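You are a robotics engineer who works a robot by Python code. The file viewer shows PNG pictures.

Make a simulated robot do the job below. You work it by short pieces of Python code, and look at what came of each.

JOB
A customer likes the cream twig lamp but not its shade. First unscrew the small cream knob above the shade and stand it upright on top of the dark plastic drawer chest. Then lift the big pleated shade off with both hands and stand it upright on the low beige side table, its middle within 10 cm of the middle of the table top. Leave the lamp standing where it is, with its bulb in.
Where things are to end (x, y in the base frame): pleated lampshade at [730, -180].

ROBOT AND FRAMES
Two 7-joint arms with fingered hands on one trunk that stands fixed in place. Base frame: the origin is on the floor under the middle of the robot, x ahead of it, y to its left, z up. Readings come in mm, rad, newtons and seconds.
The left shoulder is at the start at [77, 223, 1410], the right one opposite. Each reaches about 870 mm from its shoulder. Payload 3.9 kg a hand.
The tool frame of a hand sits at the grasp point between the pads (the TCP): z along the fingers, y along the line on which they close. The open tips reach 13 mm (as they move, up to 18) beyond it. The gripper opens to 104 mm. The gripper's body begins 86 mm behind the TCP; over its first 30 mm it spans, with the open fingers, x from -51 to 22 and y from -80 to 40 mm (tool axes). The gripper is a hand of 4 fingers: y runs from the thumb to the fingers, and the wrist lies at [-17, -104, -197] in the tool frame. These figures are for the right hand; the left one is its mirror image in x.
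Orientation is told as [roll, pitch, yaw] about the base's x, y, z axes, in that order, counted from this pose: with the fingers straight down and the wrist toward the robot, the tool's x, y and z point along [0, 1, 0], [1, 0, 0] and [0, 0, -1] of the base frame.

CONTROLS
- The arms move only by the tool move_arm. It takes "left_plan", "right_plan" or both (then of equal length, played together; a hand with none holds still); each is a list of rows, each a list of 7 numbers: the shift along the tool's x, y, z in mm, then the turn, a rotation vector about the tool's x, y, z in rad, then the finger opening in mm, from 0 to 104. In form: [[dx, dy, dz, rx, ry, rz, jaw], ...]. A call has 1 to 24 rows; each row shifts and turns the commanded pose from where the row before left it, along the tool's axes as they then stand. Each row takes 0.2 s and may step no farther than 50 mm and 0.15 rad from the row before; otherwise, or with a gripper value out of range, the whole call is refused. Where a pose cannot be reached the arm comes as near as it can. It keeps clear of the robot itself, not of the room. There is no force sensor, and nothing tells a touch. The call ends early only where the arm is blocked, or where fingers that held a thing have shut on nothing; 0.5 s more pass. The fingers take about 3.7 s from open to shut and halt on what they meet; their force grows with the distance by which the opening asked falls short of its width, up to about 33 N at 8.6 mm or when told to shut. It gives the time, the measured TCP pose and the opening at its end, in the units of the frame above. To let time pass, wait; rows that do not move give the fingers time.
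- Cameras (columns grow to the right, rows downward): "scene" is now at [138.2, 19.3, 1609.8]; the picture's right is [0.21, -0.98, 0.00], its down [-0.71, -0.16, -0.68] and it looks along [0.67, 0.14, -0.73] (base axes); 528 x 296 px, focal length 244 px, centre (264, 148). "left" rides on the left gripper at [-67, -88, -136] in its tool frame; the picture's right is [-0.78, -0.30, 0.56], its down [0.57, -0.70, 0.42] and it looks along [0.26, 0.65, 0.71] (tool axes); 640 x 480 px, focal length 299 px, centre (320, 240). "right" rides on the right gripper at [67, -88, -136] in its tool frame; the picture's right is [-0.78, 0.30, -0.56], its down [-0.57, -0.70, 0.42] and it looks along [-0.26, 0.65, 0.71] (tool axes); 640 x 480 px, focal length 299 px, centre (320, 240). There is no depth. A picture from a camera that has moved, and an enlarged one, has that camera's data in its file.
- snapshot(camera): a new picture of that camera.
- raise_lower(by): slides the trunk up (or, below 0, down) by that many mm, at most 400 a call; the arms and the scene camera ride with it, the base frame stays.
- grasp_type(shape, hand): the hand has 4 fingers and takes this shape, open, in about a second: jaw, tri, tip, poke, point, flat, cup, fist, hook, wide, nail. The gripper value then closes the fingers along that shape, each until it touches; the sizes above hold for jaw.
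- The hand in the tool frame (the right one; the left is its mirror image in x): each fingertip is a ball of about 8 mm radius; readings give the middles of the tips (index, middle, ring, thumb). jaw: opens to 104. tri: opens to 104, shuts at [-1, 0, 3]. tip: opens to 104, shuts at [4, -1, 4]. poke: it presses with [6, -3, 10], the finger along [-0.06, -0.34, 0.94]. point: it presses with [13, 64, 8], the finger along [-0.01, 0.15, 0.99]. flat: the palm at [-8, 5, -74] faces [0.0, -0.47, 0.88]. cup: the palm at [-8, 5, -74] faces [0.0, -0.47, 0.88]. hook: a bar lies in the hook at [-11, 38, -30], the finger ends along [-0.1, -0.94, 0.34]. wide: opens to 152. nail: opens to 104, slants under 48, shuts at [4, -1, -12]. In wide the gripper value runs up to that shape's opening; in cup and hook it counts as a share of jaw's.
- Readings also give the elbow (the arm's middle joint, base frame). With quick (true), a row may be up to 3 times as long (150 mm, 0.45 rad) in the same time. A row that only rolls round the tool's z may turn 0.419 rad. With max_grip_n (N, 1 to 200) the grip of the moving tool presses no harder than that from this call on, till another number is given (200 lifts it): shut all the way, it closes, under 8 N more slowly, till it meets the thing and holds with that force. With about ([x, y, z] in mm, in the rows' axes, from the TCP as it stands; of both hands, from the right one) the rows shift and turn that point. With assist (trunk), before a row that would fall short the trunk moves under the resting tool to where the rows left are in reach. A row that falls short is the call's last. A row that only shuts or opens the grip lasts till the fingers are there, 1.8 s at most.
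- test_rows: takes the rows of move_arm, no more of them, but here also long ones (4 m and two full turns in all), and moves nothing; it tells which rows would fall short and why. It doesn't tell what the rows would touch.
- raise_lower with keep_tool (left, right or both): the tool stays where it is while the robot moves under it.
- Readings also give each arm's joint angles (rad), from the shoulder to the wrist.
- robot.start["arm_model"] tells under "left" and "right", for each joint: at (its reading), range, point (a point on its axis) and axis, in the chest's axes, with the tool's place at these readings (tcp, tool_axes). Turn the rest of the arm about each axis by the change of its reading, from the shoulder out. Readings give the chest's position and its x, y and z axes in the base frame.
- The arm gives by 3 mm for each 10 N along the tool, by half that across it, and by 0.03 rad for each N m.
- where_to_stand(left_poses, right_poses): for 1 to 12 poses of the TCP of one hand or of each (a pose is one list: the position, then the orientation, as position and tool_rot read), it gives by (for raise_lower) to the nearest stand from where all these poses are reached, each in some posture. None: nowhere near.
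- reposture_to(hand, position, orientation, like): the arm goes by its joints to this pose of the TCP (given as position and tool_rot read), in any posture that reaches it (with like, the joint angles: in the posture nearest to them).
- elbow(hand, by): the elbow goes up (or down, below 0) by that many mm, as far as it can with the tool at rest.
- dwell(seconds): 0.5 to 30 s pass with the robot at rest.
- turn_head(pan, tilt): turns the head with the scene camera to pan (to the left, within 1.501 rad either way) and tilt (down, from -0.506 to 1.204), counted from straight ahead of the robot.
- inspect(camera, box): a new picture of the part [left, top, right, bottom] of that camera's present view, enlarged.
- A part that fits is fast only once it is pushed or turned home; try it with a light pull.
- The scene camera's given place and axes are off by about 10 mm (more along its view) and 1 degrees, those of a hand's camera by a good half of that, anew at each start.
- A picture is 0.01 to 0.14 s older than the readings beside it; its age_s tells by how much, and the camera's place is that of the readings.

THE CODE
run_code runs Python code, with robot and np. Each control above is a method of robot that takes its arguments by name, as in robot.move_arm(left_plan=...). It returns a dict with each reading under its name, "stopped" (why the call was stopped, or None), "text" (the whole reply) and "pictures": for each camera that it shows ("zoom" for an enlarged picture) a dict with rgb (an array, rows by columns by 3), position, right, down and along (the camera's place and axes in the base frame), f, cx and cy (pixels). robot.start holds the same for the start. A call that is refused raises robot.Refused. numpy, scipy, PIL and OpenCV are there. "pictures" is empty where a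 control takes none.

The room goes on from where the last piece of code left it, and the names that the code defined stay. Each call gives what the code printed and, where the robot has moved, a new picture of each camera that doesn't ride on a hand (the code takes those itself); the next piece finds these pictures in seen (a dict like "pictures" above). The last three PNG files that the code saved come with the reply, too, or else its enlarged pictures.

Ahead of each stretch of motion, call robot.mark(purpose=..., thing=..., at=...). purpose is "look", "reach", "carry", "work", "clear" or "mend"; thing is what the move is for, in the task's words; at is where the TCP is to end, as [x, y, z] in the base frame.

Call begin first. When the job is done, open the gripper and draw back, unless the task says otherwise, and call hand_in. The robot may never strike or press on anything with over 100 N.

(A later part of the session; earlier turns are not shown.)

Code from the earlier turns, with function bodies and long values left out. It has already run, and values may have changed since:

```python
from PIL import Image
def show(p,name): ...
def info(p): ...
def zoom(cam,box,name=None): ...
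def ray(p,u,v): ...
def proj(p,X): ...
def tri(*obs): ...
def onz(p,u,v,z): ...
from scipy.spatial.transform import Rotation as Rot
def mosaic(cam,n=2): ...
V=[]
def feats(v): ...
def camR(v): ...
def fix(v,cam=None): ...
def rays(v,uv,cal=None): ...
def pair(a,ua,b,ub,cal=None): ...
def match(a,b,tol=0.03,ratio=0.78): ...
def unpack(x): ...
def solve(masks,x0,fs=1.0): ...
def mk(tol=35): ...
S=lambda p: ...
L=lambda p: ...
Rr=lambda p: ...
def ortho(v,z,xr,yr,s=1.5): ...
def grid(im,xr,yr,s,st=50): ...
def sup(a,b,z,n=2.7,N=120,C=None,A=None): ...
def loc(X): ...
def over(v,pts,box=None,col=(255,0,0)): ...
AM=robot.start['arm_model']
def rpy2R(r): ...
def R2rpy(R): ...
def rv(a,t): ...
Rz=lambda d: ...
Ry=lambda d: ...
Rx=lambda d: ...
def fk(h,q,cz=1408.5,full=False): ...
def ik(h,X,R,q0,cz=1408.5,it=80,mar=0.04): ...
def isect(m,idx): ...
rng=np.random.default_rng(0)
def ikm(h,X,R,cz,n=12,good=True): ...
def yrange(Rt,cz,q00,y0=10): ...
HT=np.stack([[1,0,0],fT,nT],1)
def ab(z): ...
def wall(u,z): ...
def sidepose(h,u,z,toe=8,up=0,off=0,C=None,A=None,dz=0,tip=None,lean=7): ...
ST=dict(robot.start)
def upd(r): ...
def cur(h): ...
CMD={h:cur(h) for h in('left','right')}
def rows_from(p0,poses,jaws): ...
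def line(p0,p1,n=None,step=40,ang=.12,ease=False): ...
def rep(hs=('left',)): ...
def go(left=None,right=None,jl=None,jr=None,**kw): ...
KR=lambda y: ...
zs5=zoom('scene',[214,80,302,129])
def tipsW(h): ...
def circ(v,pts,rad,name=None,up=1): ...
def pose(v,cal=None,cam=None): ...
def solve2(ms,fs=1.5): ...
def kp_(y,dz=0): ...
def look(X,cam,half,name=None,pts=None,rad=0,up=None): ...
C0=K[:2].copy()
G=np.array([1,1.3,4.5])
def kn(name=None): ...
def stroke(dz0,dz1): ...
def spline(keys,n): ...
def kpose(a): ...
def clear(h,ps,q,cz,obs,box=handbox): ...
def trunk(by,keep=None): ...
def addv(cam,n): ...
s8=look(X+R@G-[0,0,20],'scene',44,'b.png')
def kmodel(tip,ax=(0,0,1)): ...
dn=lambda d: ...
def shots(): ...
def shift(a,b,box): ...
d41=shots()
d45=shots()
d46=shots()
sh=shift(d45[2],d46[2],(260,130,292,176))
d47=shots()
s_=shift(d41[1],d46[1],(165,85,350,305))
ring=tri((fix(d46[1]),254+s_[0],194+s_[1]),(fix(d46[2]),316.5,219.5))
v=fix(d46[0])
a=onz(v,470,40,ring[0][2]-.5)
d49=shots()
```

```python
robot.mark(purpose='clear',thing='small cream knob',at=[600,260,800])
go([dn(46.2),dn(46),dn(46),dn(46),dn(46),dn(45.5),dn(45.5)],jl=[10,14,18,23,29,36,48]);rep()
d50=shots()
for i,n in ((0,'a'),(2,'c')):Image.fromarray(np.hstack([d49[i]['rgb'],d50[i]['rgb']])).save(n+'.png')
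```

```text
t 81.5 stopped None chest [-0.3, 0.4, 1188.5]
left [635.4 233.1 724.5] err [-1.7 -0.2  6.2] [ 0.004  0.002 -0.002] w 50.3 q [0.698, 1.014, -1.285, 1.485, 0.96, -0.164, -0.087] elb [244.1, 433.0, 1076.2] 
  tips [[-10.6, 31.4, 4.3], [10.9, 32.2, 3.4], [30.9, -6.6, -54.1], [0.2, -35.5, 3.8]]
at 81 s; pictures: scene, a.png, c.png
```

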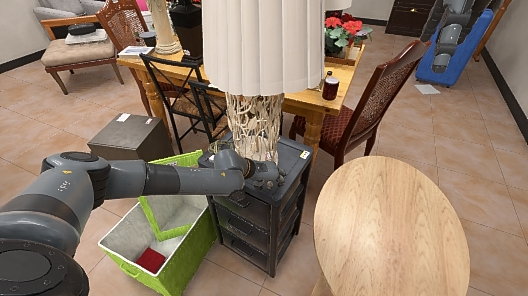

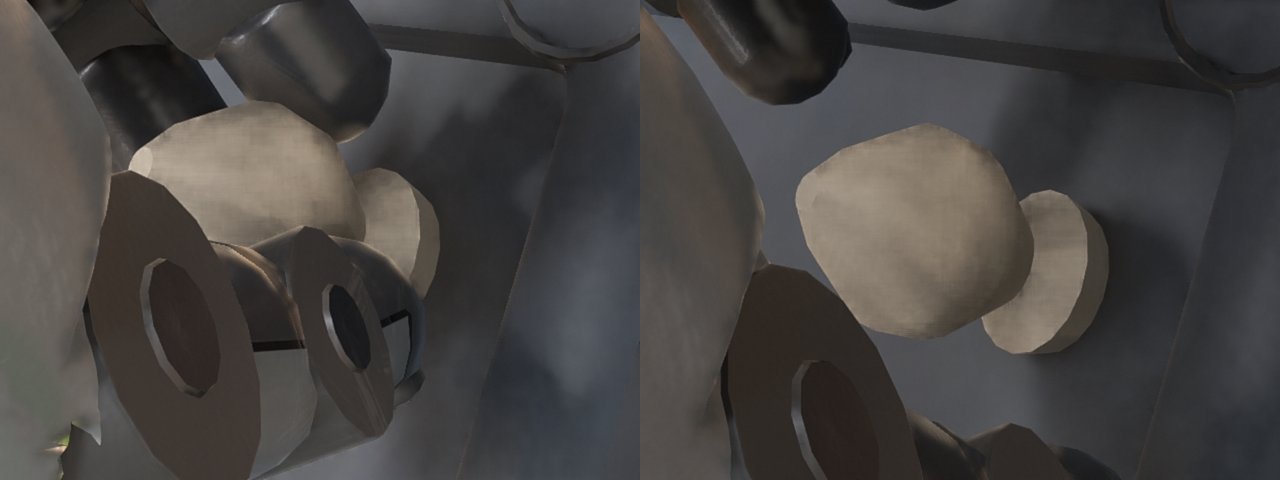

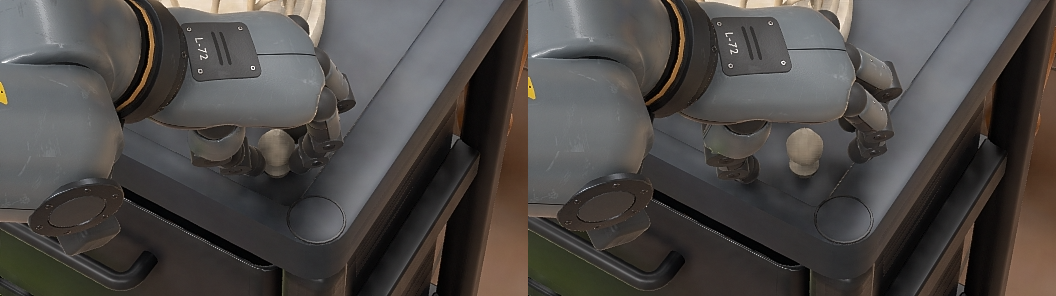

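```python
a0=np.r_[CMD['left'][0]+CMD['left'][1]@G,-52]
p3=[kpose(a) for a in spline([a0,a0+[-2,-1,40,0],[600,245,810,-50],[540,300,870,-42]],9)]
go(p3,jl=[48,48,48,52,60,68,76,84,92]);rep()
robot.mark(purpose='reach',thing='big pleated shade',at=[625,395,1325])
upd(robot.grasp_type(shape='flat',hand='left'));upd(robot.grasp_type(shape='flat',hand='right'));rep(('left','right'))
upd(robot.turn_head(pan=0.45,tilt=0.42))
show(zoom('scene',[132,20,396,168]),'a.png')
addv('scene',4);addv('right',2);print(len(V))
look(np.array([636,236,715]),'scene',44,'b.png')
```

```text
t 83.8 stopped None chest [0.1, 1.1, 1188.5]
left [531.7 301.7 875.1] err [-5.4  2.   1.3] [ 0.003  0.001 -0.001] w 93.0 q [0.246, 1.604, -0.805, 2.142, 0.606, -0.297, 0.463] elb [118.7, 511.5, 1184.9] 
  tips [[-11.7, 53.5, 4.2], [10.7, 53.6, 4.3], [30.9, -6.6, -54.1], [-0.1, -55.1, 3.0]]
t 85.6 stopped None chest [0.3, 1.1, 1188.5]
left [532.1 301.6 874.8] err [-5.   1.9  1. ] [-0.    -0.    -0.004] w 96.2 q [0.248, 1.602, -0.806, 2.142, 0.609, -0.297, 0.459] elb [118.7, 511.5, 1184.9] 
  tips [[-16.8, 95.7, -24.1], [11.2, 105.6, -17.7], [38.9, 97.6, -23.4], [-40.5, 56.3, -46.3]]
right [ 562.8  -53.8 1265.1] err [ 0.  -0.3  0. ] [0. 0. 0.] w 95.9 q [1.833, 1.012, -1.058, 1.503, -1.712, 1.623, -2.255] elb [315.4, -356.2, 1333.3] 
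  tips [[15.4, 93.1, -20.7], [-11.0, 103.9, -17.6], [-38.1, 94.1, -19.4], [47.7, 52.0, -44.8]]
12
at 87 s; pictures: scene, a.png, b.png
```

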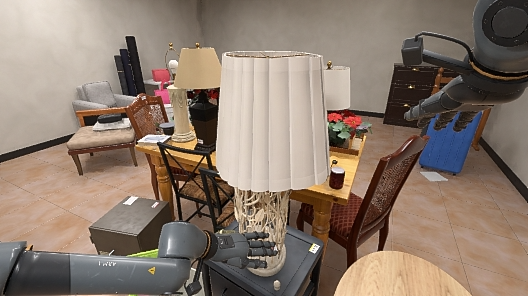

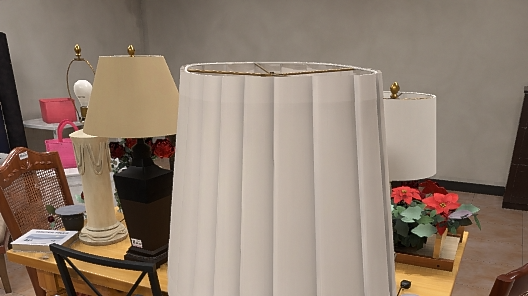

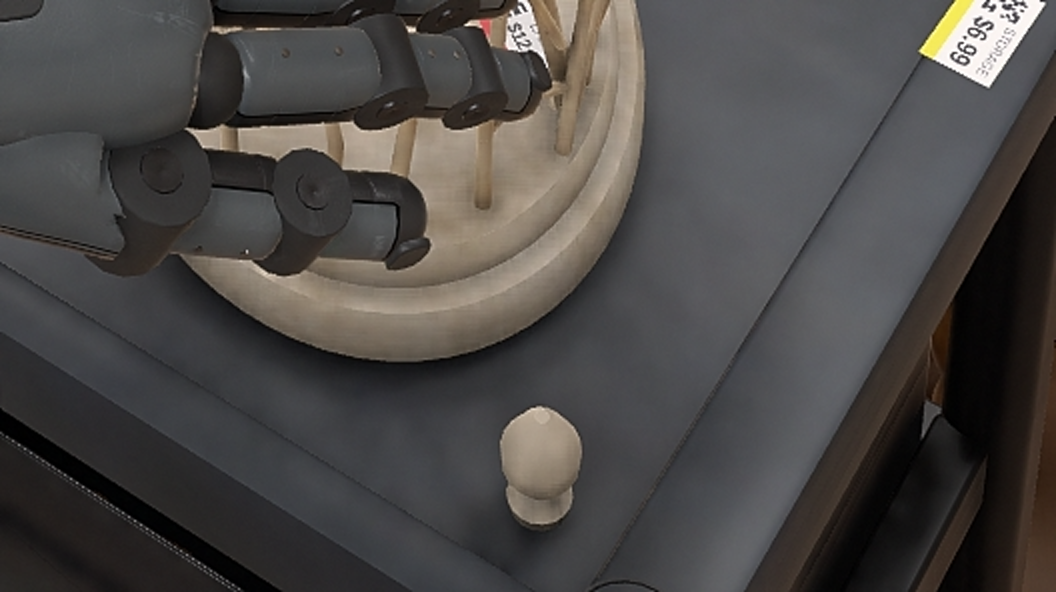

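```python
pts=np.r_[sup(*ab(1388),1388),sup(*ab(1125),1125),sup(*ab(1315),1315),[[*C0,1387]]]
Image.fromarray(over(fix(V[10]),pts,[800,160,1400,800])).resize((1200,1280),Image.BICUBIC).save('a.png')
Image.fromarray(over(fix(V[11]),pts)).save('b.png')
zz=zoom('scene',[217,35,327,97],'c.png')
for h in('left','right'):print(h,(np.array(ST[h+'_fingertips'])@HT).round(1))
print(loc(tri((fix(V[3]),726,470),(fix(zs5),492,131.5))[0]),loc(tri((fix(V[3]),554,825),(fix(zs5),227,43))[0]),tri((fix(V[3]),554,825),(fix(zs5),227,43)))
```

```text
left [[-16.8  73.1 -66.3]
 [ 10.9  84.1 -62.7]
 [ 38.9  75.1 -66.5]
 [-40.5  27.9 -67.3]]
right [[ 15.9  73.1 -64.7]
 [-11.   84.8 -67.3]
 [-39.2  73.4 -65.4]
 [ 40.3  27.7 -68.4]]
[  -0.  -113.3] [177.9  -0.7] (array([ 916.3,  431.3, 1393.9]), [0.0, 0.0])
at 87 s; pictures: a.png, b.png, c.png
```

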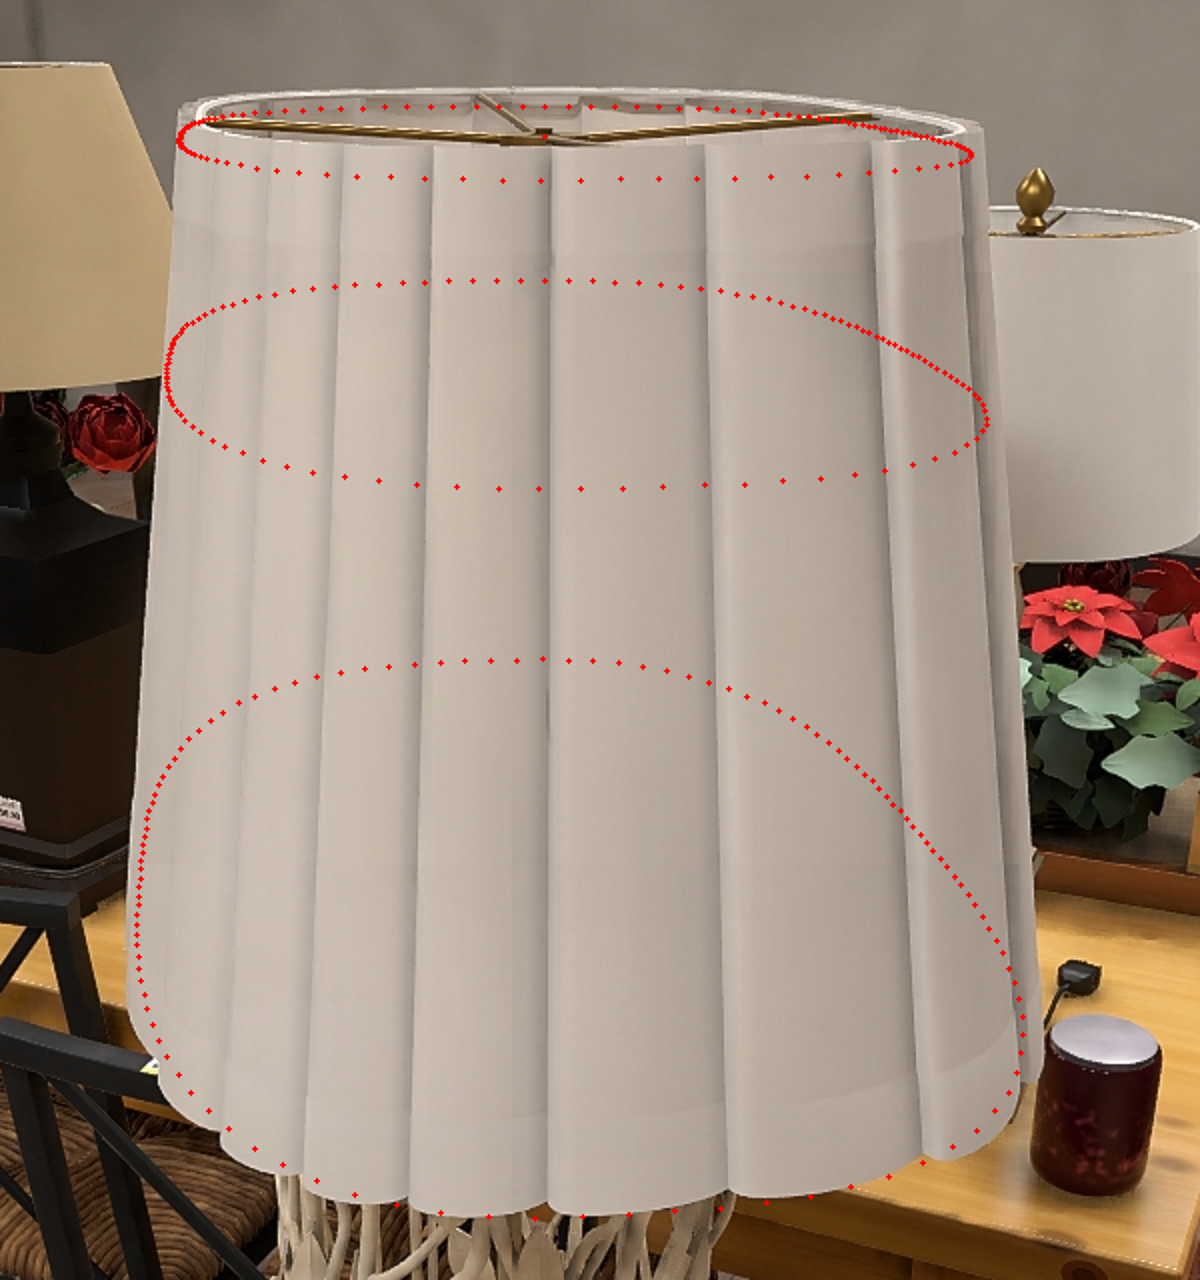

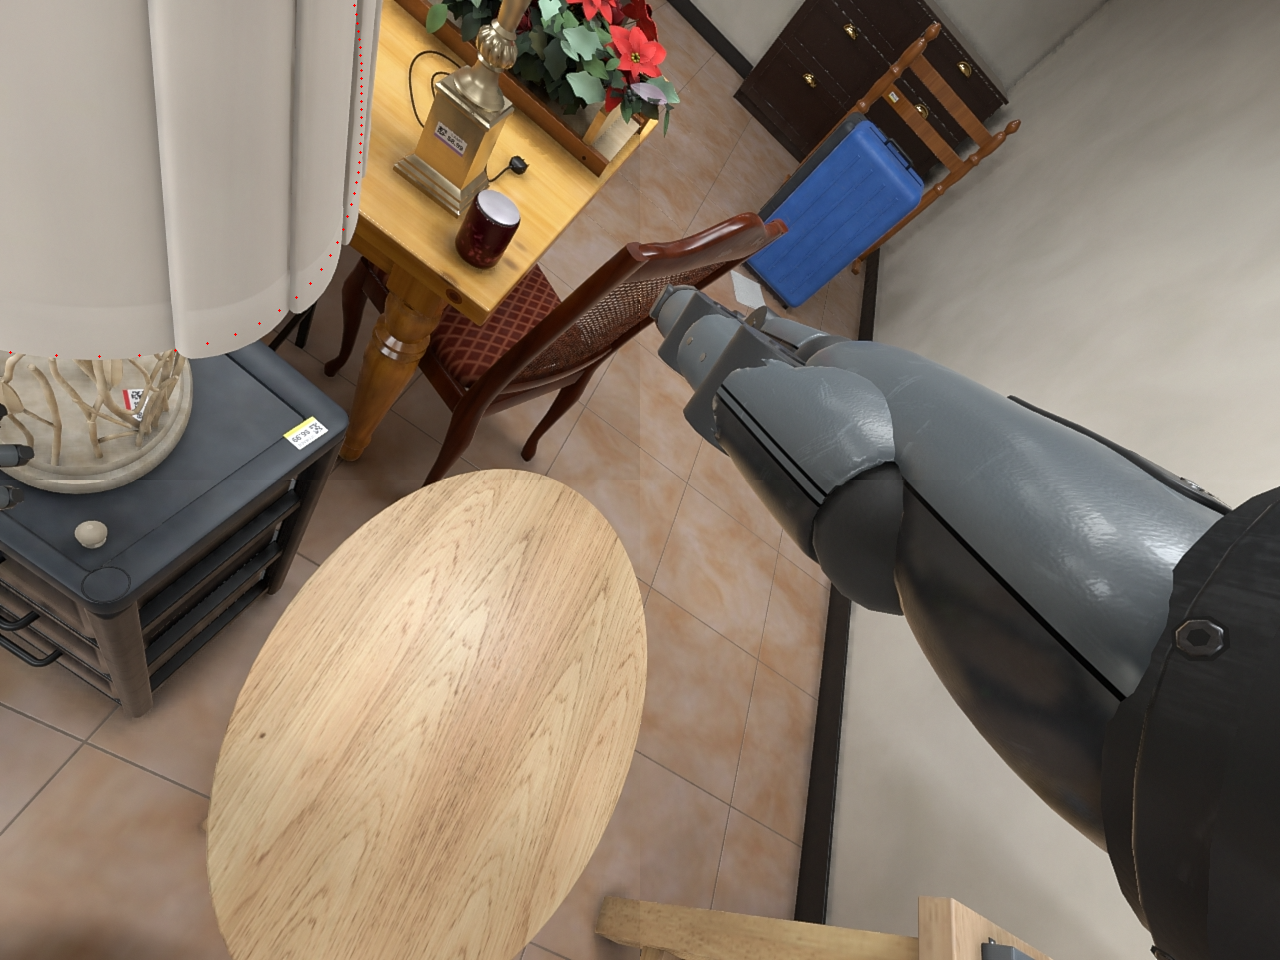

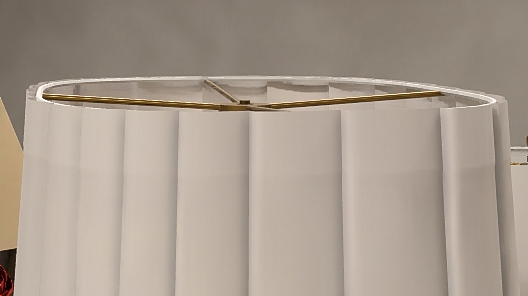

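```python
def ab(z): s=(1397-z)/271;return 184+62*s,122+36*s
shade_pts=np.concatenate([sup(*ab(z),z,N=120) for z in np.linspace(1126,1397,20)])
ZC=1320;TOE=6
flatbox=np.array([[x,y,z] for x in(-45,0,45) for y,z in[(108,-15),(60,-40),(20,-60),(-50,-86),(-80,-129),(20,-129)]]+[[-90,-88,-136],[-67,-110,-120]])
def gp(h,off=0,u=0,**k): return sidepose(h,u,ZC,TOE,off=off,**k)
print(gp('left',35),gp('right',35))
def via(p0,p1,mids,n):
    P=spline([p0[0]]+mids+[p1[0]],n);s=np.arange(1,n+1)/n;s=.7*s+.3*(.5-.5*np.cos(np.pi*s))
    w=Rot.from_matrix(p1[1]@p0[1].T).as_rotvec();print('angle',np.linalg.norm(w))
    return [(P[i],Rot.from_rotvec(w*s[i]).as_matrix()@p0[1]) for i in range(n)]
pl=via(CMD['left'],gp('left',30,10),[[480,380,1000],[490,440,1170],[570,440,1290]],22)
pr=via(CMD['right'],gp('right',30,0),[[690,30,1300]],22)
o,ql=clear('left',pl,ST['left_joint angles'],1188.5,shade_pts,flatbox);print(o)
o,qr=clear('right',pr,ST['right_joint angles'],1188.5,shade_pts,flatbox);print(o)
print(robot.test_rows(left_plan=rows_from(CMD['left'],pl,104),right_plan=rows_from(CMD['right'],pr,104))['text'])
for h,q in(('left',ql),('right',qr)):
    for nm,p,cz in [('grip',gp(h,-15),1188.5),('mid',gp(h,-15,C=np.array([760,80]),A=15,dz=300),1483),('over',gp(h,-15,C=np.array([730,-180]),A=-5,dz=300),1483),('down',gp(h,-15,C=np.array([730,-180]),A=-5,dz=-509),800),('open',gp(h,60,C=np.array([730,-180]),A=-5,dz=-509),800)]:
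        q,e=ik(h,*p,q,cz);print(h,nm,q.round(2),round(e,1),fk(h,q,cz,True)[2][[3,5]].round().ravel())
```

```text
(array([ 628.08356324,  379.2577455 , 1323.96749963]), array([[-0.06814847,  0.56000154,  0.825684  ],
       [ 0.10103426,  0.82722709, -0.55270916],
       [-0.99254615,  0.04575609, -0.11295361]])) (array([ 759.24882836,  184.79724301, 1323.96749963]), array([[-0.06814847,  0.97677187, -0.20315634],
       [ 0.10103426,  0.20933966,  0.97260937],
       [ 0.99254615,  0.04575609, -0.11295361]]))
angle 2.1161467110054115
angle 1.475210981086216
[[ 528.    310.    886.      0.1   104.    153.      0.15    1.65   -0.72    2.15    0.58   -0.22    0.56]
 [ 518.    320.    901.      0.     95.    160.     -0.06    1.71   -0.54    2.15    0.5    -0.13    0.72]
 [ 507.    332.    917.      0.     92.    170.     -0.41    1.74   -0.19    2.14    0.42   -0.04    0.88]
 [ 497.    344.    936.      0.     96.    182.     -0.79    1.72    0.19    2.13    0.4     0.04    0.96]
 [ 488.    357.    956.      0.1   102.    195.     -1.08    1.69    0.47    2.13    0.39    0.11    1.04]
 [ 482.    370.    979.      0.     85.    208.     -1.11    1.6     0.54    2.07    0.09    0.2     1.39]
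 [ 480.    382.   1004.      0.     54.    219.     -1.11    1.54    0.59    2.04   -0.05    0.27    1.62]
 [ 480.    395.   1031.      0.     20.    230.     -1.11    1.48    0.65    2.01   -0.12    0.32    1.79]
 [ 481.    409.   1061.      0.     11.    243.     -1.11    1.44    0.71    1.98   -0.16    0.37    1.94]
 [ 483.    422.   1093.      0.     29.    256.     -1.11    1.41    0.77    1.96   -0.18    0.4     2.09]
 [ 485.    433.   1124.      0.     48.    267.     -1.11    1.39    0.84    1.94   -0.2     0.41    2.24]
 [ 488.    439.   1155.      0.     64.    275.     -1.11    1.38    0.89    1.93   -0.23    0.4     2.39]
 [ 493.    440.   1184.      0.     75.    277.     -1.11    1.38    0.95    1.93   -0.26    0.37    2.56]
 [ 505.    440.   1213.      0.1    81.    272.     -1.11    1.41    1.      1.92   -0.28    0.33    2.72]
 [ 524.    440.   1242.      0.1    84.    261.     -1.11    1.47    1.04    1.89   -0.31    0.28    2.89]
 [ 544.    440.   1266.      4.4    85.    247.     -1.11    1.53    1.05    1.86   -0.24    0.21    2.96]
 [ 563.    440.   1284.      8.6    86.    231.     -1.11    1.59    1.06    1.85   -0.12    0.12    2.96]
 [ 580.    438.   1297.      9.6    85.    216.     -1.11    1.64    1.06    1.85   -0.01    0.02    2.96]
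 [ 596.    427.   1307.      0.1    77.    197.     -1.11    1.69    1.12    1.95    0.48   -0.17    2.59]
 [ 612.    412.   1315.      0.1    63.    175.     -0.97    1.74    1.      1.95    0.4    -0.26    2.75]
 [ 626.    395.   1321.      0.     49.    152.     -0.89    1.8     0.92    1.94    0.32   -0.34    2.93]
 [ 639.    381.   1324.      0.1    35.    132.     -0.36    1.82    0.43    1.97    0.36   -0.45    2.96]]
[[ 573.    -50.   1268.      0.    156.    301.      1.82    1.     -1.05    1.46   -1.7     1.59   -2.27]
 [ 584.    -46.   1270.      0.    153.    300.      1.8     0.99   -1.03    1.42   -1.68    1.55   -2.28]
 [ 595.    -40.   1274.      0.    149.    297.      1.78    0.98   -1.02    1.37   -1.66    1.51   -2.3 ]
 [ 608.    -34.   1277.      0.    145.    295.      1.76    0.95   -1.      1.32   -1.65    1.47   -2.32]
 [ 621.    -27.   1280.      0.    141.    292.      1.74    0.93   -0.99    1.26   -1.62    1.43   -2.34]
 [ 635.    -19.   1284.      0.    137.    288.      1.72    0.9    -0.97    1.2    -1.6     1.38   -2.36]
 [ 648.     -9.   1288.      0.    133.    284.      1.71    0.86   -0.95    1.13   -1.57    1.34   -2.38]
 [ 661.      1.   1291.      0.    128.    280.      1.69    0.82   -0.93    1.06   -1.54    1.29   -2.4 ]
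 [ 674.     12.   1295.      0.    123.    274.      1.67    0.78   -0.9     1.     -1.51    1.25   -2.42]
 [ 685.     24.   1298.      0.    119.    268.      1.66    0.74   -0.88    0.93   -1.48    1.2    -2.45]
 [ 695.     36.   1302.      0.    113.    262.      1.64    0.69   -0.85    0.87   -1.45    1.16   -2.47]
 [ 704.     50.   1305.      0.    107.    254.      1.63    0.65   -0.83    0.81   -1.41    1.12   -2.5 ]
 [ 713.     64.   1307.      0.    100.    245.      1.62    0.59   -0.8     0.75   -1.38    1.07   -2.53]
 [ 721.     79.   1310.      0.     93.    234.      1.61    0.53   -0.77    0.68   -1.34    1.03   -2.57]
 [ 729.     94.   1313.      0.     86.    223.      1.61    0.47   -0.74    0.61   -1.3     0.99   -2.61]
 [ 735.    109.   1315.      0.     78.    210.      1.61    0.41   -0.7     0.53   -1.26    0.96   -2.66]
 [ 741.    125.   1317.      0.1    71.    197.      1.62    0.34   -0.67    0.44   -1.22    0.93   -2.72]
 [ 746.    139.   1319.      0.1    63.    185.      1.64    0.28   -0.63    0.35   -1.17    0.9    -2.79]
 [ 750.    153.   1321.      0.     56.    172.      1.67    0.2    -0.58    0.22   -1.1     0.89   -2.88]
 [ 753.    166.   1322.      2.     49.    159.      1.71    0.19   -1.02    0.19   -0.55    0.83   -2.96]
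 [ 755.    178.   1323.      6.9    42.    147.      1.68    0.15   -0.77    0.19   -0.77    0.8    -2.96]
 [ 756.    189.   1324.     11.4    35.    137.      1.65    0.1    -0.44    0.19   -1.05    0.79   -2.96]]
right hand would fall short: row 20, 21, 22 (row 20: joint 4, 7 at its end (1 is at the shoulder); short by 4.0 mm and 0.017 rad; another posture of the arm reaches the last pose; with assist the robot looks for a place from which the rows are in reach)
left fingertips at the last pose, as now bent (base frame): [[671.0, 472.0, 1350.0], [680.0, 477.0, 1321.0], [669.0, 480.0, 1294.0], [632.0, 450.0, 1374.0]]
right fingertips at the last pose, as now bent (base frame): [[853.0, 186.0, 1346.0], [864.0, 191.0, 1319.0], [858.0, 182.0, 1292.0], [818.0, 158.0, 1372.0]]
left grip [ 0.5   1.79 -0.39  2.04  0.35 -0.58  2.96] 0.1 [ 121.  502. 1260.  434.  362. 1325.]
left mid [ 1.    1.29 -0.7   2.11  0.41 -0.8   2.66] 0.0 [ 247.  464. 1490.  453.  217. 1625.]
left over [ 1.31  0.78 -0.93  1.85  0.39 -0.75  2.56] 0.0 [ 353.  341. 1480.  489.   53. 1625.]
left down [ 1.02  0.7  -0.97  1.85  0.01 -0.64  2.66] 0.0 [331. 345. 711. 489.  53. 816.]
left open [ 0.93  0.91 -0.91  1.93  0.09 -0.51  2.65] 0.1 [299. 400. 722. 495. 128. 816.]
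right grip [ 1.68  0.04 -0.53  0.18 -0.96  0.74 -2.96] 1.3 [ 362. -116. 1236.  669.   11. 1325.]
right mid [ 1.18  0.92 -0.65  1.38 -1.38  0.51 -2.06] 0.0 [ 326. -386. 1472.  563. -192. 1625.]
right over [ 0.59  1.57 -0.27  1.72 -1.16  0.36 -1.98] 0.1 [ 158. -501. 1508.  452. -368. 1625.]
right down [ 0.27  1.37 -0.19  1.79 -1.18  0.21 -2.23] 0.1 [ 143. -501.  749.  452. -368.  816.]
right open [ 0.13  1.21  0.07  1.68 -1.04  0.44 -2.53] 0.0 [ 125. -492.  704.  445. -442.  816.]
at 87 s; pictures: scene
```

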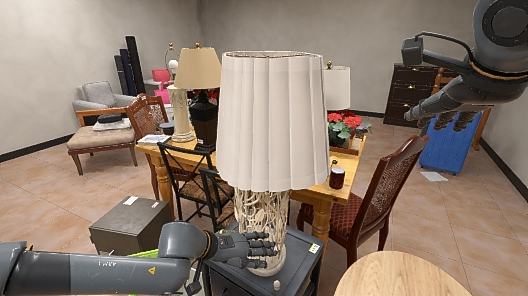

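```python
def ikm2(h,X,R,cz,n=60):
    rg=np.array(AM[h]['range']);out=[]
    for i in range(n):
        q0=rng.uniform(rg[:,0],rg[:,1]);q0[0]=rng.uniform(0,2.);q0[1]=rng.uniform(0,1.3);q0[2]=rng.uniform(-1.8,.6);q0[3]=rng.uniform(.5,1.8)
        q,e=ik(h,X,R,q0,cz)
        if e<.5:out.append(q)
    out.sort(key=lambda q:(np.sign(q[5]),q[2]));return out
for h,u in(('right',0),('left',18)):
    s=ikm2(h,*gp(h,25,u),1298.5)
    for q in s[::2]:print(h,q.round(2),fk(h,q,1298.5,True)[2][3].round())
```

```text
right [ 1.82  0.08 -2.25  0.14 -2.24 -0.78  0.02] [ 364. -119. 1345.]
right [ 1.82  0.1  -2.14  0.16 -2.35 -0.77  0.02] [ 364. -120. 1348.]
right [ 1.81  0.1  -2.07  0.16 -2.42 -0.76  0.02] [ 364. -120. 1348.]
right [ 1.79  0.17 -1.7   0.28 -2.8  -0.7   0.03] [ 368. -135. 1358.]
right [ 1.79  0.18 -1.68  0.29 -2.82 -0.69  0.04] [ 368. -136. 1358.]
right [ 1.79  0.18 -1.68  0.29 -2.82 -0.69  0.04] [ 368. -137. 1358.]
right [ 1.79  0.18 -1.68  0.29 -2.82 -0.69  0.03] [ 368. -137. 1359.]
right [ 1.65  0.27 -1.14  0.53  2.76 -0.58  0.22] [ 377. -171. 1344.]
right [ 1.65  0.27 -1.13  0.53  2.74 -0.58  0.23] [ 377. -171. 1343.]
right [ 1.65  0.27 -1.12  0.54  2.73 -0.58  0.23] [ 377. -172. 1342.]
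right [ 1.52  0.25 -0.8   0.67  2.22 -0.57  0.44] [ 379. -181. 1311.]
right [ 1.46  0.21 -0.65  0.7   2.   -0.61  0.51] [ 378. -178. 1296.]
right [ 1.46  0.21 -0.63  0.7   1.97 -0.61  0.52] [ 378. -177. 1294.]
right [ 1.43  0.17 -0.53  0.72  1.84 -0.64  0.55] [ 376. -173. 1286.]
right [ 1.38  0.06 -0.24  0.72  1.52 -0.74  0.57] [ 370. -153. 1268.]
right [ 1.44 -0.19  0.46  0.66  0.92 -0.95  0.44] [ 354. -102. 1273.]
right [ 1.51 -0.23  0.7   0.63  0.75 -0.99  0.37] [ 350.  -90. 1285.]
right [ 1.78  0.29 -2.06  0.7   1.13  0.6   2.56] [ 376. -173. 1356.]
right [ 1.76  0.29 -2.02  0.7   1.08  0.59  2.58] [ 377. -175. 1353.]
right [ 1.58  0.25 -1.56  0.52  0.37  0.58  2.86] [ 378. -173. 1308.]
right [ 1.53  0.19 -1.35  0.41  0.06  0.63  2.96] [ 375. -161. 1295.]
left [ 1.96  1.93 -2.26  1.93 -0.59 -0.41 -2.42] [ 103.  497. 1397.]
left [ 1.1   1.93 -1.38  1.95 -0.53 -0.41 -2.43] [ 102.  498. 1395.]
left [ 0.76  1.93 -1.03  1.94 -0.51 -0.41 -2.43] [ 102.  498. 1394.]
left [ 0.73  1.93 -1.    1.94 -0.51 -0.41 -2.43] [ 102.  498. 1393.]
left [-0.01  1.86 -0.22  1.91 -0.41 -0.4  -2.58] [  99.  503. 1373.]
left [-0.    1.49 -0.06  1.99 -0.   -0.48  2.96] [ 100.  512. 1274.]
left [-0.    1.49 -0.06  1.99 -0.   -0.48  2.96] [ 100.  512. 1274.]
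left [-0.    1.49 -0.06  1.99 -0.   -0.48  2.96] [ 100.  512. 1274.]
left [ 0.02  1.38 -0.03  2.01  0.09 -0.52  2.77] [ 104.  507. 1244.]
left [ 0.27  0.61  0.23  2.08  0.37 -0.89  1.74] [ 175.  389. 1082.]
left [ 0.33  0.45  0.29  2.08  0.36 -0.97  1.58] [ 197.  351. 1067.]
left [ 0.36  0.4   0.32  2.08  0.35 -0.99  1.53] [ 204.  337. 1064.]
left [ 0.47  0.2   0.42  2.08  0.31 -1.09  1.31] [ 234.  280. 1061.]
left [ 0.71 -0.09  0.66  2.07  0.21 -1.22  0.98] [ 280.  191. 1092.]
left [ 1.12 -0.32  1.07  2.06  0.05 -1.32  0.59] [ 321.  110. 1174.]
left [ 1.27 -0.35  1.22  2.05  0.   -1.34  0.47] [ 329.   93. 1205.]
left [ 0.61  1.93 -0.56  1.97 -2.82  0.41 -0.05] [ 102.  494. 1403.]
left [ 0.03  1.46  0.23  1.86 -2.41  0.48 -0.92] [ 104.  511. 1274.]
left [ 0.08  1.27  0.28  1.85 -2.34  0.55 -1.17] [ 113.  501. 1222.]
left [ 0.2   0.85  0.42  1.86 -2.34  0.76 -1.6 ] [ 149.  445. 1127.]
at 87 s; pictures: none, as the robot has not moved
```

```python
def jpath(h,q0,q1,cz,n=13):
    out=[]
    for s in np.linspace(0,1,n):
        X,R,P,_=fk(h,np.array(q0)*(1-s)+q1*s,cz,True);b=X+(flatbox*([1,1,1] if h=='left' else [-1,1,1]))@R.T
        out.append(np.r_[X,np.linalg.norm(b[:,None]-obs,axis=2).min(),np.linalg.norm(P[3:,None]-obs,axis=2).min(),P[5]])
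    return np.array(out).round()
obs=np.concatenate([shade_pts]+[sup(125,80,z,2,60) for z in range(700,1130,30)])
wr=gp('right',110,-70);qr1,e=ik('right',*wr,[1.3,.4,-.5,1.2,1.8,-.8,.6],1298.5);print(qr1,e)
print(jpath('right',ST['right_joint angles'],qr1,1298.5))
for off,u in((100,-110),(110,-60),(130,-100)):
    wl=gp('left',off,u);ql1,e=ik('left',*wl,[.1,.9,.2,2.2,.4,-.7,2.],1298.5);print(ql1,e)
    print(jpath('left',ST['left_joint angles'],ql1,1298.5))
```

```text
[ 1.19222657  0.43436587 -0.49346245  1.1189475   1.79402375 -0.7173002   0.69439956] 0.0058735357657196206
[[ 563.  -54. 1374.  180.  332.  458.  -71. 1571.]
 [ 527.   36. 1393.  110.  321.  460.  -69. 1578.]
 [ 494.  101. 1448.   85.  319.  469.  -73. 1586.]
 [ 480.  132. 1527.  108.  324.  484.  -82. 1591.]
 [ 499.  128. 1608.  153.  331.  506.  -94. 1590.]
 [ 551.   98. 1667.  196.  336.  532. -108. 1583.]
 [ 626.   55. 1685.  227.  336.  562. -123. 1567.]
 [ 707.   17. 1658.  234.  330.  593. -135. 1541.]
 [ 772.   -3. 1593.  225.  318.  622. -144. 1506.]
 [ 809.   -1. 1508.  209.  303.  647. -148. 1465.]
 [ 812.   21. 1424.  188.  286.  665. -147. 1419.]
 [ 786.   54. 1360.  160.  263.  677. -140. 1371.]
 [ 742.   86. 1324.  113.  236.  680. -129. 1325.]]
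[-0.67366643  1.15552526  0.57129934  2.47327     0.13460648 -0.55683508  2.63605407] 0.0036887816462040273
[[ 533.  301.  985.    6.   98.  409.  367. 1159.]
 [ 536.  278. 1004.    4.   95.  407.  355. 1169.]
 [ 539.  260. 1026.    5.   97.  403.  347. 1180.]
 [ 542.  248. 1051.    9.  102.  398.  342. 1193.]
 [ 545.  242. 1078.    8.  109.  392.  340. 1207.]
 [ 547.  241. 1106.    6.  119.  384.  341. 1221.]
 [ 548.  246. 1136.    4.  130.  374.  344. 1235.]
 [ 548.  256. 1167.   14.  144.  363.  350. 1250.]
 [ 546.  271. 1198.    7.  160.  350.  357. 1265.]
 [ 541.  291. 1230.    6.  179.  336.  364. 1280.]
 [ 533.  313. 1261.    9.  199.  320.  373. 1295.]
 [ 521.  338. 1293.   55.  221.  303.  380. 1310.]
 [ 506.  363. 1324.  101.  245.  284.  387. 1325.]]
[-0.25874826  0.86454588  0.47236729  2.37493529  0.52406474 -0.73242032  1.98765054] 0.004764067536881016
[[ 533.  301.  985.    6.   98.  409.  367. 1159.]
 [ 545.  273. 1009.   10.   87.  414.  351. 1172.]
 [ 555.  251. 1036.   12.   83.  417.  340. 1187.]
 [ 564.  235. 1065.   11.   84.  417.  333. 1203.]
 [ 571.  226. 1097.    7.   86.  416.  330. 1220.]
 [ 577.  225. 1130.    4.   92.  413.  331. 1236.]
 [ 581.  232. 1163.    9.  101.  407.  337. 1253.]
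 [ 583.  246. 1195.    4.  113.  399.  347. 1269.]
 [ 582.  266. 1226.    5.  129.  388.  360. 1283.]
 [ 578.  294. 1255.    2.  148.  374.  375. 1296.]
 [ 569.  327. 1281.    4.  172.  358.  393. 1307.]
 [ 556.  365. 1304.   52.  200.  338.  411. 1317.]
 [ 537.  406. 1324.  113.  232.  316.  430. 1325.]]
[-0.62248281  1.01160117  0.61848179  2.47327     0.38815446 -0.54947024  2.31394128] 0.005446247204746877
[[ 533.  301.  985.    6.   98.  409.  367. 1159.]
 [ 538.  274. 1006.    3.   93.  408.  354. 1169.]
 [ 542.  253. 1029.    4.   93.  406.  344. 1181.]
 [ 546.  239. 1056.    7.   98.  402.  339. 1194.]
 [ 549.  232. 1084.    8.  105.  397.  338. 1208.]
 [ 551.  232. 1115.    6.  114.  389.  341. 1223.]
 [ 552.  240. 1146.    6.  126.  380.  348. 1237.]
 [ 551.  254. 1177.   13.  141.  368.  357. 1252.]
 [ 548.  275. 1208.    5.  160.  354.  369. 1267.]
 [ 541.  301. 1238.    7.  182.  338.  382. 1282.]
 [ 531.  330. 1268.   23.  207.  319.  395. 1296.]
 [ 516.  363. 1296.   76.  235.  298.  408. 1310.]
 [ 496.  396. 1324.  131.  265.  274.  420. 1325.]]
at 87 s; pictures: none, as the robot has not moved
```

```python
from scipy.optimize import minimize
def maxu(cz,toe,up,q0,lean=7):
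    rg=np.array(AM['right']['range']);bd=[(a+.12,b-.12) for a,b in rg];bd[3]=(.4,2.3)
    def con(x):
        X,R=sidepose('right',x[7]*100,ZC,toe,up,off=-10,lean=lean);a,r=fk('right',x[:7],cz)
        return np.r_[(X-a)/300,Rot.from_matrix(R@r.T).as_rotvec()]
    s=minimize(lambda x:-x[7],np.r_[q0,-.3],bounds=bd+[(-1.2,.6)],constraints={'type':'eq','fun':con},method='SLSQP')
    return round(s.x[7]*100),s.x[:7].round(2),s.success
for cz in(1190,1250,1300,1360):
    for toe in (3,6):
        for up in (0,10):
            print(cz,toe,up,maxu(cz,toe,up,[1.5,.1,-.3,.5,-1.3,.8,-2.7]),maxu(cz,toe,up,[1.43,.17,-.53,.72,1.84,-.64,.55])[:2])
print('green frame',tri((fix(V[0]),144*4,190*4),(fix(V[6]),172*4,165*4)))
```

```text
1190 3 0 (-2, array([ 1.62,  0.16, -0.89,  0.4 , -0.69,  0.59, -2.88]), True) (18, array([ 1.74,  0.02, -0.29,  0.4 ,  1.58, -0.67,  0.65]))
1190 3 10 (-39, array([ 1.28, -0.01, -0.08,  0.74, -1.57,  0.69, -2.88]), True) (18, array([ 1.66, -0.04,  0.01,  0.4 ,  1.57, -0.67,  0.29]))
1190 6 0 (-10, array([ 1.6 ,  0.16, -0.79,  0.4 , -0.78,  0.67, -2.88]), True) (10, array([ 1.73,  0.03, -0.22,  0.4 ,  1.58, -0.75,  0.6 ]))
1190 6 10 (-49, array([ 1.27,  0.  , -0.06,  0.77, -1.57,  0.77, -2.88]), True) (10, array([ 1.66, -0.02,  0.04,  0.4 ,  1.57, -0.75,  0.27]))
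1250 3 0 (-1, array([ 1.43, -0.03, -0.08,  0.44, -1.57,  0.7 , -2.88]), True) (25, array([ 1.65, -0.02, -0.23,  0.4 ,  1.58, -0.65,  0.53]))
1250 3 10 (-63, array([ 1.07,  0.  , -0.16,  0.95, -1.57,  0.67, -2.88]), True) (21, array([ 1.57, -0.08,  0.08,  0.4 ,  1.56, -0.67,  0.15]))
1250 6 0 (-11, array([ 1.41, -0.01, -0.07,  0.47, -1.57,  0.77, -2.88]), True) (18, array([ 1.64, -0.01, -0.17,  0.4 ,  1.58, -0.73,  0.49]))
1250 6 10 (-74, array([ 1.05,  0.01, -0.14,  0.97, -1.57,  0.75, -2.88]), True) (14, array([ 1.57, -0.06,  0.11,  0.4 ,  1.56, -0.75,  0.14]))
1300 3 0 (-13, array([ 1.26, -0.03, -0.15,  0.6 , -1.57,  0.68, -2.88]), True) (27, array([ 1.57, -0.06, -0.18,  0.4 ,  1.58, -0.63,  0.42]))
1300 3 10 (-95, array([ 0.87,  0.03, -0.24,  1.14, -1.57,  0.65, -2.88]), True) (20, array([ 1.5 , -0.11,  0.15,  0.4 ,  1.56, -0.69,  0.03]))
1300 6 0 (-23, array([ 1.24, -0.01, -0.13,  0.63, -1.57,  0.75, -2.88]), True) (20, array([ 1.57, -0.04, -0.13,  0.4 ,  1.58, -0.71,  0.38]))
1300 6 10 (-106, array([ 0.86,  0.04, -0.21,  1.16, -1.57,  0.73, -2.88]), True) (13, array([ 1.49, -0.09,  0.16,  0.4 ,  1.56, -0.76,  0.03]))
1360 3 0 (-39, array([ 1.04, -0.01, -0.23,  0.8 , -1.57,  0.65, -2.88]), True) (25, array([ 1.47, -0.09, -0.11,  0.4 ,  1.57, -0.63,  0.28]))
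1360 3 10 (-120, array([ 0.63,  0.07, -0.32,  1.23, -1.57,  0.63, -2.88]), False) (13, array([ 1.4 , -0.14,  0.22,  0.4 ,  1.56, -0.71, -0.11]))
1360 6 0 (-50, array([ 1.02,  0.01, -0.21,  0.83, -1.57,  0.73, -2.88]), True) (18, array([ 1.47, -0.08, -0.07,  0.4 ,  1.57, -0.71,  0.25]))
1360 6 10 (-120, array([ 0.65,  0.07, -0.27,  1.26, -1.57,  0.7 , -2.88]), False) (6, array([ 1.4 , -0.12,  0.22,  0.4 ,  1.56, -0.79, -0.1 ]))
green frame (array([709. , 799.7, 502.9]), [1.3, 1.3])
at 87 s; pictures: none, as the robot has not moved
```

```python
for cz in(1190,1250,1300,1360):
    for toe in (4,):
        for up in (-6,-12,-18):
            print(cz,toe,up,maxu(cz,toe,up,[1.5,.1,-.3,.5,-1.3,.8,-2.7]))
```

```text
1190 4 -6 (-1, array([ 1.81,  0.22, -1.62,  0.4 ,  0.08,  0.6 , -2.88]), True)
1190 4 -12 (-2, array([ 2.01,  0.16, -2.45,  0.4 ,  0.92,  0.71, -2.88]), True)
1190 4 -18 (-17, array([ 2.05,  0.19, -2.45,  0.4 ,  0.76,  0.78, -2.68]), True)
1250 4 -6 (4, array([ 1.63,  0.17, -1.21,  0.4 , -0.39,  0.58, -2.88]), True)
1250 4 -12 (6, array([ 1.83,  0.18, -1.93,  0.4 ,  0.37,  0.61, -2.88]), True)
1250 4 -18 (-1, array([ 1.97,  0.14, -2.45,  0.4 ,  0.83,  0.72, -2.79]), True)
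1300 4 -6 (3, array([ 1.48,  0.1 , -0.79,  0.4 , -0.87,  0.61, -2.88]), True)
1300 4 -12 (8, array([ 1.68,  0.17, -1.59,  0.4 , -0.02,  0.57, -2.88]), True)
1300 4 -18 (7, array([ 1.88,  0.11, -2.37,  0.4 ,  0.8 ,  0.66, -2.88]), True)
1360 4 -6 (-6, array([ 1.27, -0.04, -0.17,  0.49, -1.57,  0.7 , -2.88]), True)
1360 4 -12 (5, array([ 1.5 ,  0.13, -1.17,  0.4 , -0.5 ,  0.56, -2.88]), True)
1360 4 -18 (7, array([ 1.7 ,  0.14, -1.9 ,  0.4 ,  0.27,  0.58, -2.88]), True)
at 87 s; pictures: none, as the robot has not moved
```

```python
ZC=1312
PAR={'left':dict(u=26,toe=7,up=-8),'right':dict(u=-14,toe=4.5,up=-8)}
def gp(h,off=0,du=0,**k):
    p=PAR[h];X,R=sidepose(h,p['u'],ZC,p['toe'],p['up'],off=off,**k)
    return X+Rz(k.get('A',34))@np.array([du,0,0]),R
def via(p0,p1,mids,n,pw=1):
    P=spline([p0[0]]+mids+[p1[0]],n);s=np.arange(1,n+1)/n;s=(.7*s+.3*(.5-.5*np.cos(np.pi*s)))**pw
    w=Rot.from_matrix(p1[1]@p0[1].T).as_rotvec()
    return [(P[i],Rot.from_rotvec(w*s[i]).as_matrix()@p0[1]) for i in range(n)]
pl=via(CMD['left'],gp('left',55,dz=-110),[[490,385,930],[510,475,1040],[575,470,1160]],22,1.1)
pr=via(CMD['right'],gp('right',50,du=-5,dz=-110),[[680,30,1235]],22)
flatbox=np.array([[x,y,z] for x in(-45,0,45) for y,z in[(108,-15),(60,-40),(20,-60),(-50,-86),(-80,-129),(20,-129)]]+[[-90,-88,-136],[-67,-110,-120]])
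o,ql=clear('left',pl,ST['left_joint angles'],1188.5,obs,flatbox);print(o)
o,qr=clear('right',pr,ST['right_joint angles'],1188.5,obs,flatbox);print(o[-4:])
rl=np.array(rows_from(CMD['left'],pl,104));print(np.linalg.norm(rl[:,:3],axis=1).max(),np.linalg.norm(rl[:,3:6],axis=1).max())
def seq(h):
    return [gp(h,-20,dz=-110),gp(h,-20,du=-45,dz=-110+115),gp(h,-20,C=np.array([735,80]),A=17,dz=-110+115),gp(h,-20,C=np.array([730,-180]),A=0,dz=-110+60),gp(h,-20,C=np.array([730,-180]),A=0,dz=-110-150),gp(h,-20,C=np.array([730,-180]),A=0,dz=-110-300),gp(h,50,C=np.array([730,-180]),A=0,dz=-110-300)]
print(robot.test_rows(left_plan=rows_from(CMD['left'],pl[1::2]+seq('left'),104),right_plan=rows_from(CMD['right'],pr[1::2]+seq('right'),104))['text'])
for h,q in(('left',ql),('right',qr)):
    for p in seq(h):
        q,e=ik(h,*p,q,1188.5);print(h,q.round(2),round(e,1),fk(h,q,1188.5,True)[2][[3,5]].round().ravel())
```

```text
[[ 528.    312.    880.      0.     30.    156.      0.17    1.64   -0.74    2.14    0.58   -0.23    0.54]
 [ 517.    325.    887.      0.     35.    166.      0.      1.69   -0.61    2.14    0.52   -0.14    0.66]
 [ 507.    339.    896.      0.     46.    178.     -0.25    1.72   -0.38    2.12    0.45   -0.06    0.78]
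 [ 498.    355.    906.      0.     61.    191.     -0.55    1.72   -0.1     2.1     0.43    0.02    0.87]
 [ 492.    371.    918.      0.     75.    205.     -0.79    1.71    0.14    2.07    0.45    0.09    0.92]
 [ 490.    387.    932.      0.     89.    216.     -0.95    1.7     0.3     2.04    0.46    0.17    1.  ]
 [ 491.    407.    948.      0.     97.    227.     -1.07    1.69    0.42    1.99    0.47    0.24    1.1 ]
 [ 494.    428.    967.      0.     90.    239.     -1.11    1.66    0.48    1.93    0.41    0.32    1.26]
 [ 498.    449.    988.      0.     66.    251.     -1.11    1.64    0.51    1.86    0.36    0.38    1.42]
 [ 503.    466.   1011.      0.     50.    260.     -1.11    1.62    0.54    1.82    0.34    0.42    1.56]
 [ 508.    475.   1034.      0.1    47.    264.     -1.11    1.6     0.58    1.8     0.33    0.42    1.69]
 [ 516.    475.   1057.      0.     53.    262.     -1.11    1.58    0.63    1.82    0.34    0.38    1.8 ]
 [ 527.    474.   1083.      0.     60.    256.     -1.11    1.58    0.67    1.83    0.37    0.34    1.91]
 [ 540.    473.   1108.      0.     66.    249.     -1.11    1.59    0.72    1.85    0.42    0.28    2.  ]
 [ 555.    472.   1132.      0.     71.    240.     -1.09    1.61    0.74    1.86    0.47    0.21    2.08]
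 [ 569.    471.   1152.      0.     76.    230.     -1.03    1.62    0.74    1.87    0.54    0.13    2.14]
 [ 582.    468.   1168.      0.1    79.    219.     -0.93    1.62    0.69    1.9     0.61    0.04    2.17]
 [ 595.    460.   1182.      0.     77.    204.     -0.74    1.59    0.59    1.93    0.65   -0.09    2.21]
 [ 607.    449.   1194.      0.     71.    186.     -0.54    1.55    0.46    1.96    0.63   -0.22    2.29]
 [ 619.    436.   1204.      0.     63.    168.     -0.37    1.52    0.35    1.99    0.57   -0.33    2.39]
 [ 629.    423.   1212.      0.     55.    150.     -0.23    1.5     0.24    2.01    0.52   -0.43    2.5 ]
 [ 639.    412.   1219.      0.     45.    134.     -0.1     1.48    0.15    2.02    0.47   -0.52    2.6 ]]
[[ 743.    136.   1220.      0.     57.    169.      1.4     0.34   -0.7     0.63   -1.22    0.79   -2.64]
 [ 747.    147.   1219.      0.     51.    159.      1.4     0.29   -0.66    0.57   -1.18    0.77   -2.7 ]
 [ 751.    157.   1218.      0.     46.    149.      1.4     0.23   -0.63    0.5    -1.14    0.76   -2.76]
 [ 754.    166.   1218.      0.     41.    140.      1.41    0.18   -0.59    0.44   -1.1     0.75   -2.82]]
30.052779892006818 0.11975401743442414
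right hand would fall short: row 18 (row 18: joint 7 at its end (1 is at the shoulder); short by 51.0 mm and 0.0 rad; another posture of the arm reaches the last pose; with assist the robot looks for a place from which the rows are in reach)
left fingertips at the last pose, as now bent (base frame): [[746.0, 10.0, 933.0], [752.0, 9.0, 904.0], [740.0, 17.0, 878.0], [705.0, 14.0, 964.0]]
right fingertips at the last pose, as now bent (base frame): [[708.0, -369.0, 930.0], [716.0, -372.0, 901.0], [702.0, -376.0, 875.0], [667.0, -371.0, 961.0]]
left [ 0.34  1.44 -0.28  1.99  0.35 -0.66  2.71] 0.0 [ 147.  504. 1159.  461.  375. 1243.]
left [ 0.48  1.7  -0.18  2.1   0.71 -0.78  2.68] 0.1 [ 131.  505. 1241.  423.  350. 1358.]
left [ 1.05  1.24 -0.64  2.11  0.62 -0.96  2.58] 0.0 [ 260.  455. 1198.  453.  210. 1358.]
left [ 1.28  0.68 -0.95  1.79  0.38 -0.88  2.6 ] 0.0 [ 361.  318. 1166.  498.   27. 1303.]
left [ 0.86  0.54 -1.04  1.66 -0.2  -0.63  2.79] 0.0 [ 313.  315. 1040.  498.   27. 1093.]
left [ 0.54  0.25 -0.86  1.26 -0.8  -0.28  2.96] 0.0 [245. 259. 954. 498.  27. 943.]
left [ 0.47  0.43 -0.82  1.38 -0.75 -0.21  2.96] 0.0 [229. 310. 957. 498.  97. 943.]
right [ 1.39  0.15 -0.67  0.6  -1.19  0.62 -2.65] 0.0 [ 373. -169. 1159.  650.   16. 1242.]
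right [ 1.51  0.37 -0.73  0.83 -1.28  0.69 -2.27] 0.0 [ 381. -215. 1211.  613.   -9. 1357.]
right [ 1.24  1.04 -0.7   1.5  -1.45  0.62 -1.78] 0.0 [ 312. -406. 1206.  529. -188. 1357.]
right [ 0.51  1.58 -0.29  1.74 -1.03  0.41 -2.07] 0.1 [ 150. -503. 1209.  455. -376. 1302.]
right [ 0.13  1.11 -0.23  1.72 -1.1   0.29 -2.56] 0.0 [ 129. -477. 1060.  455. -376. 1092.]
right [ 0.06  0.3   0.2   1.45 -1.57  0.72 -2.96] 3.8 [ 119. -314.  917.  454. -375.  946.]
right [ 0.12  0.22  0.47  1.34 -1.72  0.97 -2.96] 40.5 [ 133. -299.  915.  444. -441.  936.]
at 87 s; pictures: scene
```

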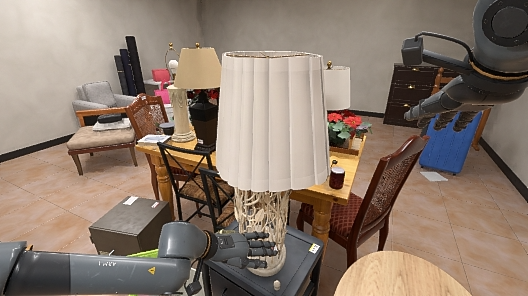

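```python
print('bench corner',tri((fix(V[2]),814,887),(fix(V[11]),948,898)),'leg foot',onz(fix(V[11]),600,915,0))
go(pl,pr,104,104);rep(('left','right'))
assert not ST['stopped']
trunk(110);rep(('left','right'))
print(robot.test_rows(left_plan=rows_from(CMD['left'],[gp('left',-22)],104),right_plan=rows_from(CMD['right'],[gp('right',-22)],104))['text'])
addv('scene',4);addv('left',2);addv('right',2)
pts=np.r_[sup(*ab(1397),1397),sup(*ab(1126),1126),sup(*ab(ZC),ZC),tipsW('left'),tipsW('right')]
Image.fromarray(over(fix(V[-3]),pts,[700,260,1500,860])).save('a.png')
Image.fromarray(over(fix(V[-2]),pts)).save('b.png');Image.fromarray(over(fix(V[-1]),pts)).save('c.png')
for h in('left','right'):print(np.c_[loc(tipsW(h)),tipsW(h)[:,2].round()])
```

```text
bench corner (array([ 703.5, -783. ,  859.1]), [0.2, 0.2]) leg foot [ 627.3 -813.7    0. ]
t 91.7 stopped None chest [0.2, 1.1, 1188.8]
left [ 636.2  413.7 1219.6] err [-2.9  1.8  1. ] [ 0.003 -0.002 -0.003] w 96.2 q [-0.171, 1.531, 0.183, 2.014, 0.449, -0.478, 2.669] elb [80.5, 512.7, 1179.1] 
  tips [[-16.8, 95.7, -24.1], [10.9, 103.7, -15.8], [38.9, 97.6, -23.4], [-40.5, 56.3, -46.3]]
right [ 753.5  166.1 1216.5] err [-0.1 -0.1 -1.3] [-0.001  0.001 -0.003] w 95.9 q [1.405, 0.188, -0.592, 0.45, -1.103, 0.744, -2.813] elb [375.5, -178.1, 1172.3] 
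  tips [[15.9, 94.9, -22.7], [-11.0, 106.5, -19.5], [-39.0, 96.9, -24.4], [40.3, 56.6, -47.3]]
t 93.5 stopped None chest [0.8, -0.3, 1299.5]
left [ 636.6  413.8 1328.6] err [-2.5  1.9 -0. ] [ 0.003  0.    -0.004] w 96.2 q [-0.169, 1.529, 0.183, 2.016, 0.454, -0.482, 2.663] elb [79.8, 513.2, 1291.0] 
  tips [[-16.8, 95.7, -24.1], [10.9, 103.7, -15.8], [38.9, 97.6, -23.4], [-40.5, 56.3, -46.3]]
right [ 753.3  166.2 1326.9] err [-0.3 -0.  -0.9] [-0.005  0.005 -0.004] w 95.9 q [1.401, 0.183, -0.567, 0.452, -1.133, 0.749, -2.81] elb [373.0, -174.8, 1279.3] 
  tips [[15.9, 94.9, -22.7], [-11.0, 106.5, -19.5], [-39.0, 96.9, -24.4], [40.3, 56.6, -47.3]]
every row is in reach
left fingertips at the last pose, as now bent (base frame): [[716.0, 441.0, 1343.0], [722.0, 444.0, 1314.0], [707.0, 444.0, 1288.0], [680.0, 421.0, 1374.0]]
right fingertips at the last pose, as now bent (base frame): [[815.0, 223.0, 1340.0], [824.0, 225.0, 1312.0], [815.0, 213.0, 1286.0], [782.0, 198.0, 1371.0]]
[[  18.6  196.6 1341. ]
 [  25.1  195.4 1312. ]
 [  12.9  203.6 1286. ]
 [ -22.5  199.6 1371. ]]
[[ -26.3 -187.4 1338. ]
 [ -18.4 -192.6 1310. ]
 [ -33.2 -196.4 1285. ]
 [ -67.2 -190.7 1370. ]]
at 94 s; pictures: scene, a.png, b.png, c.png
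```

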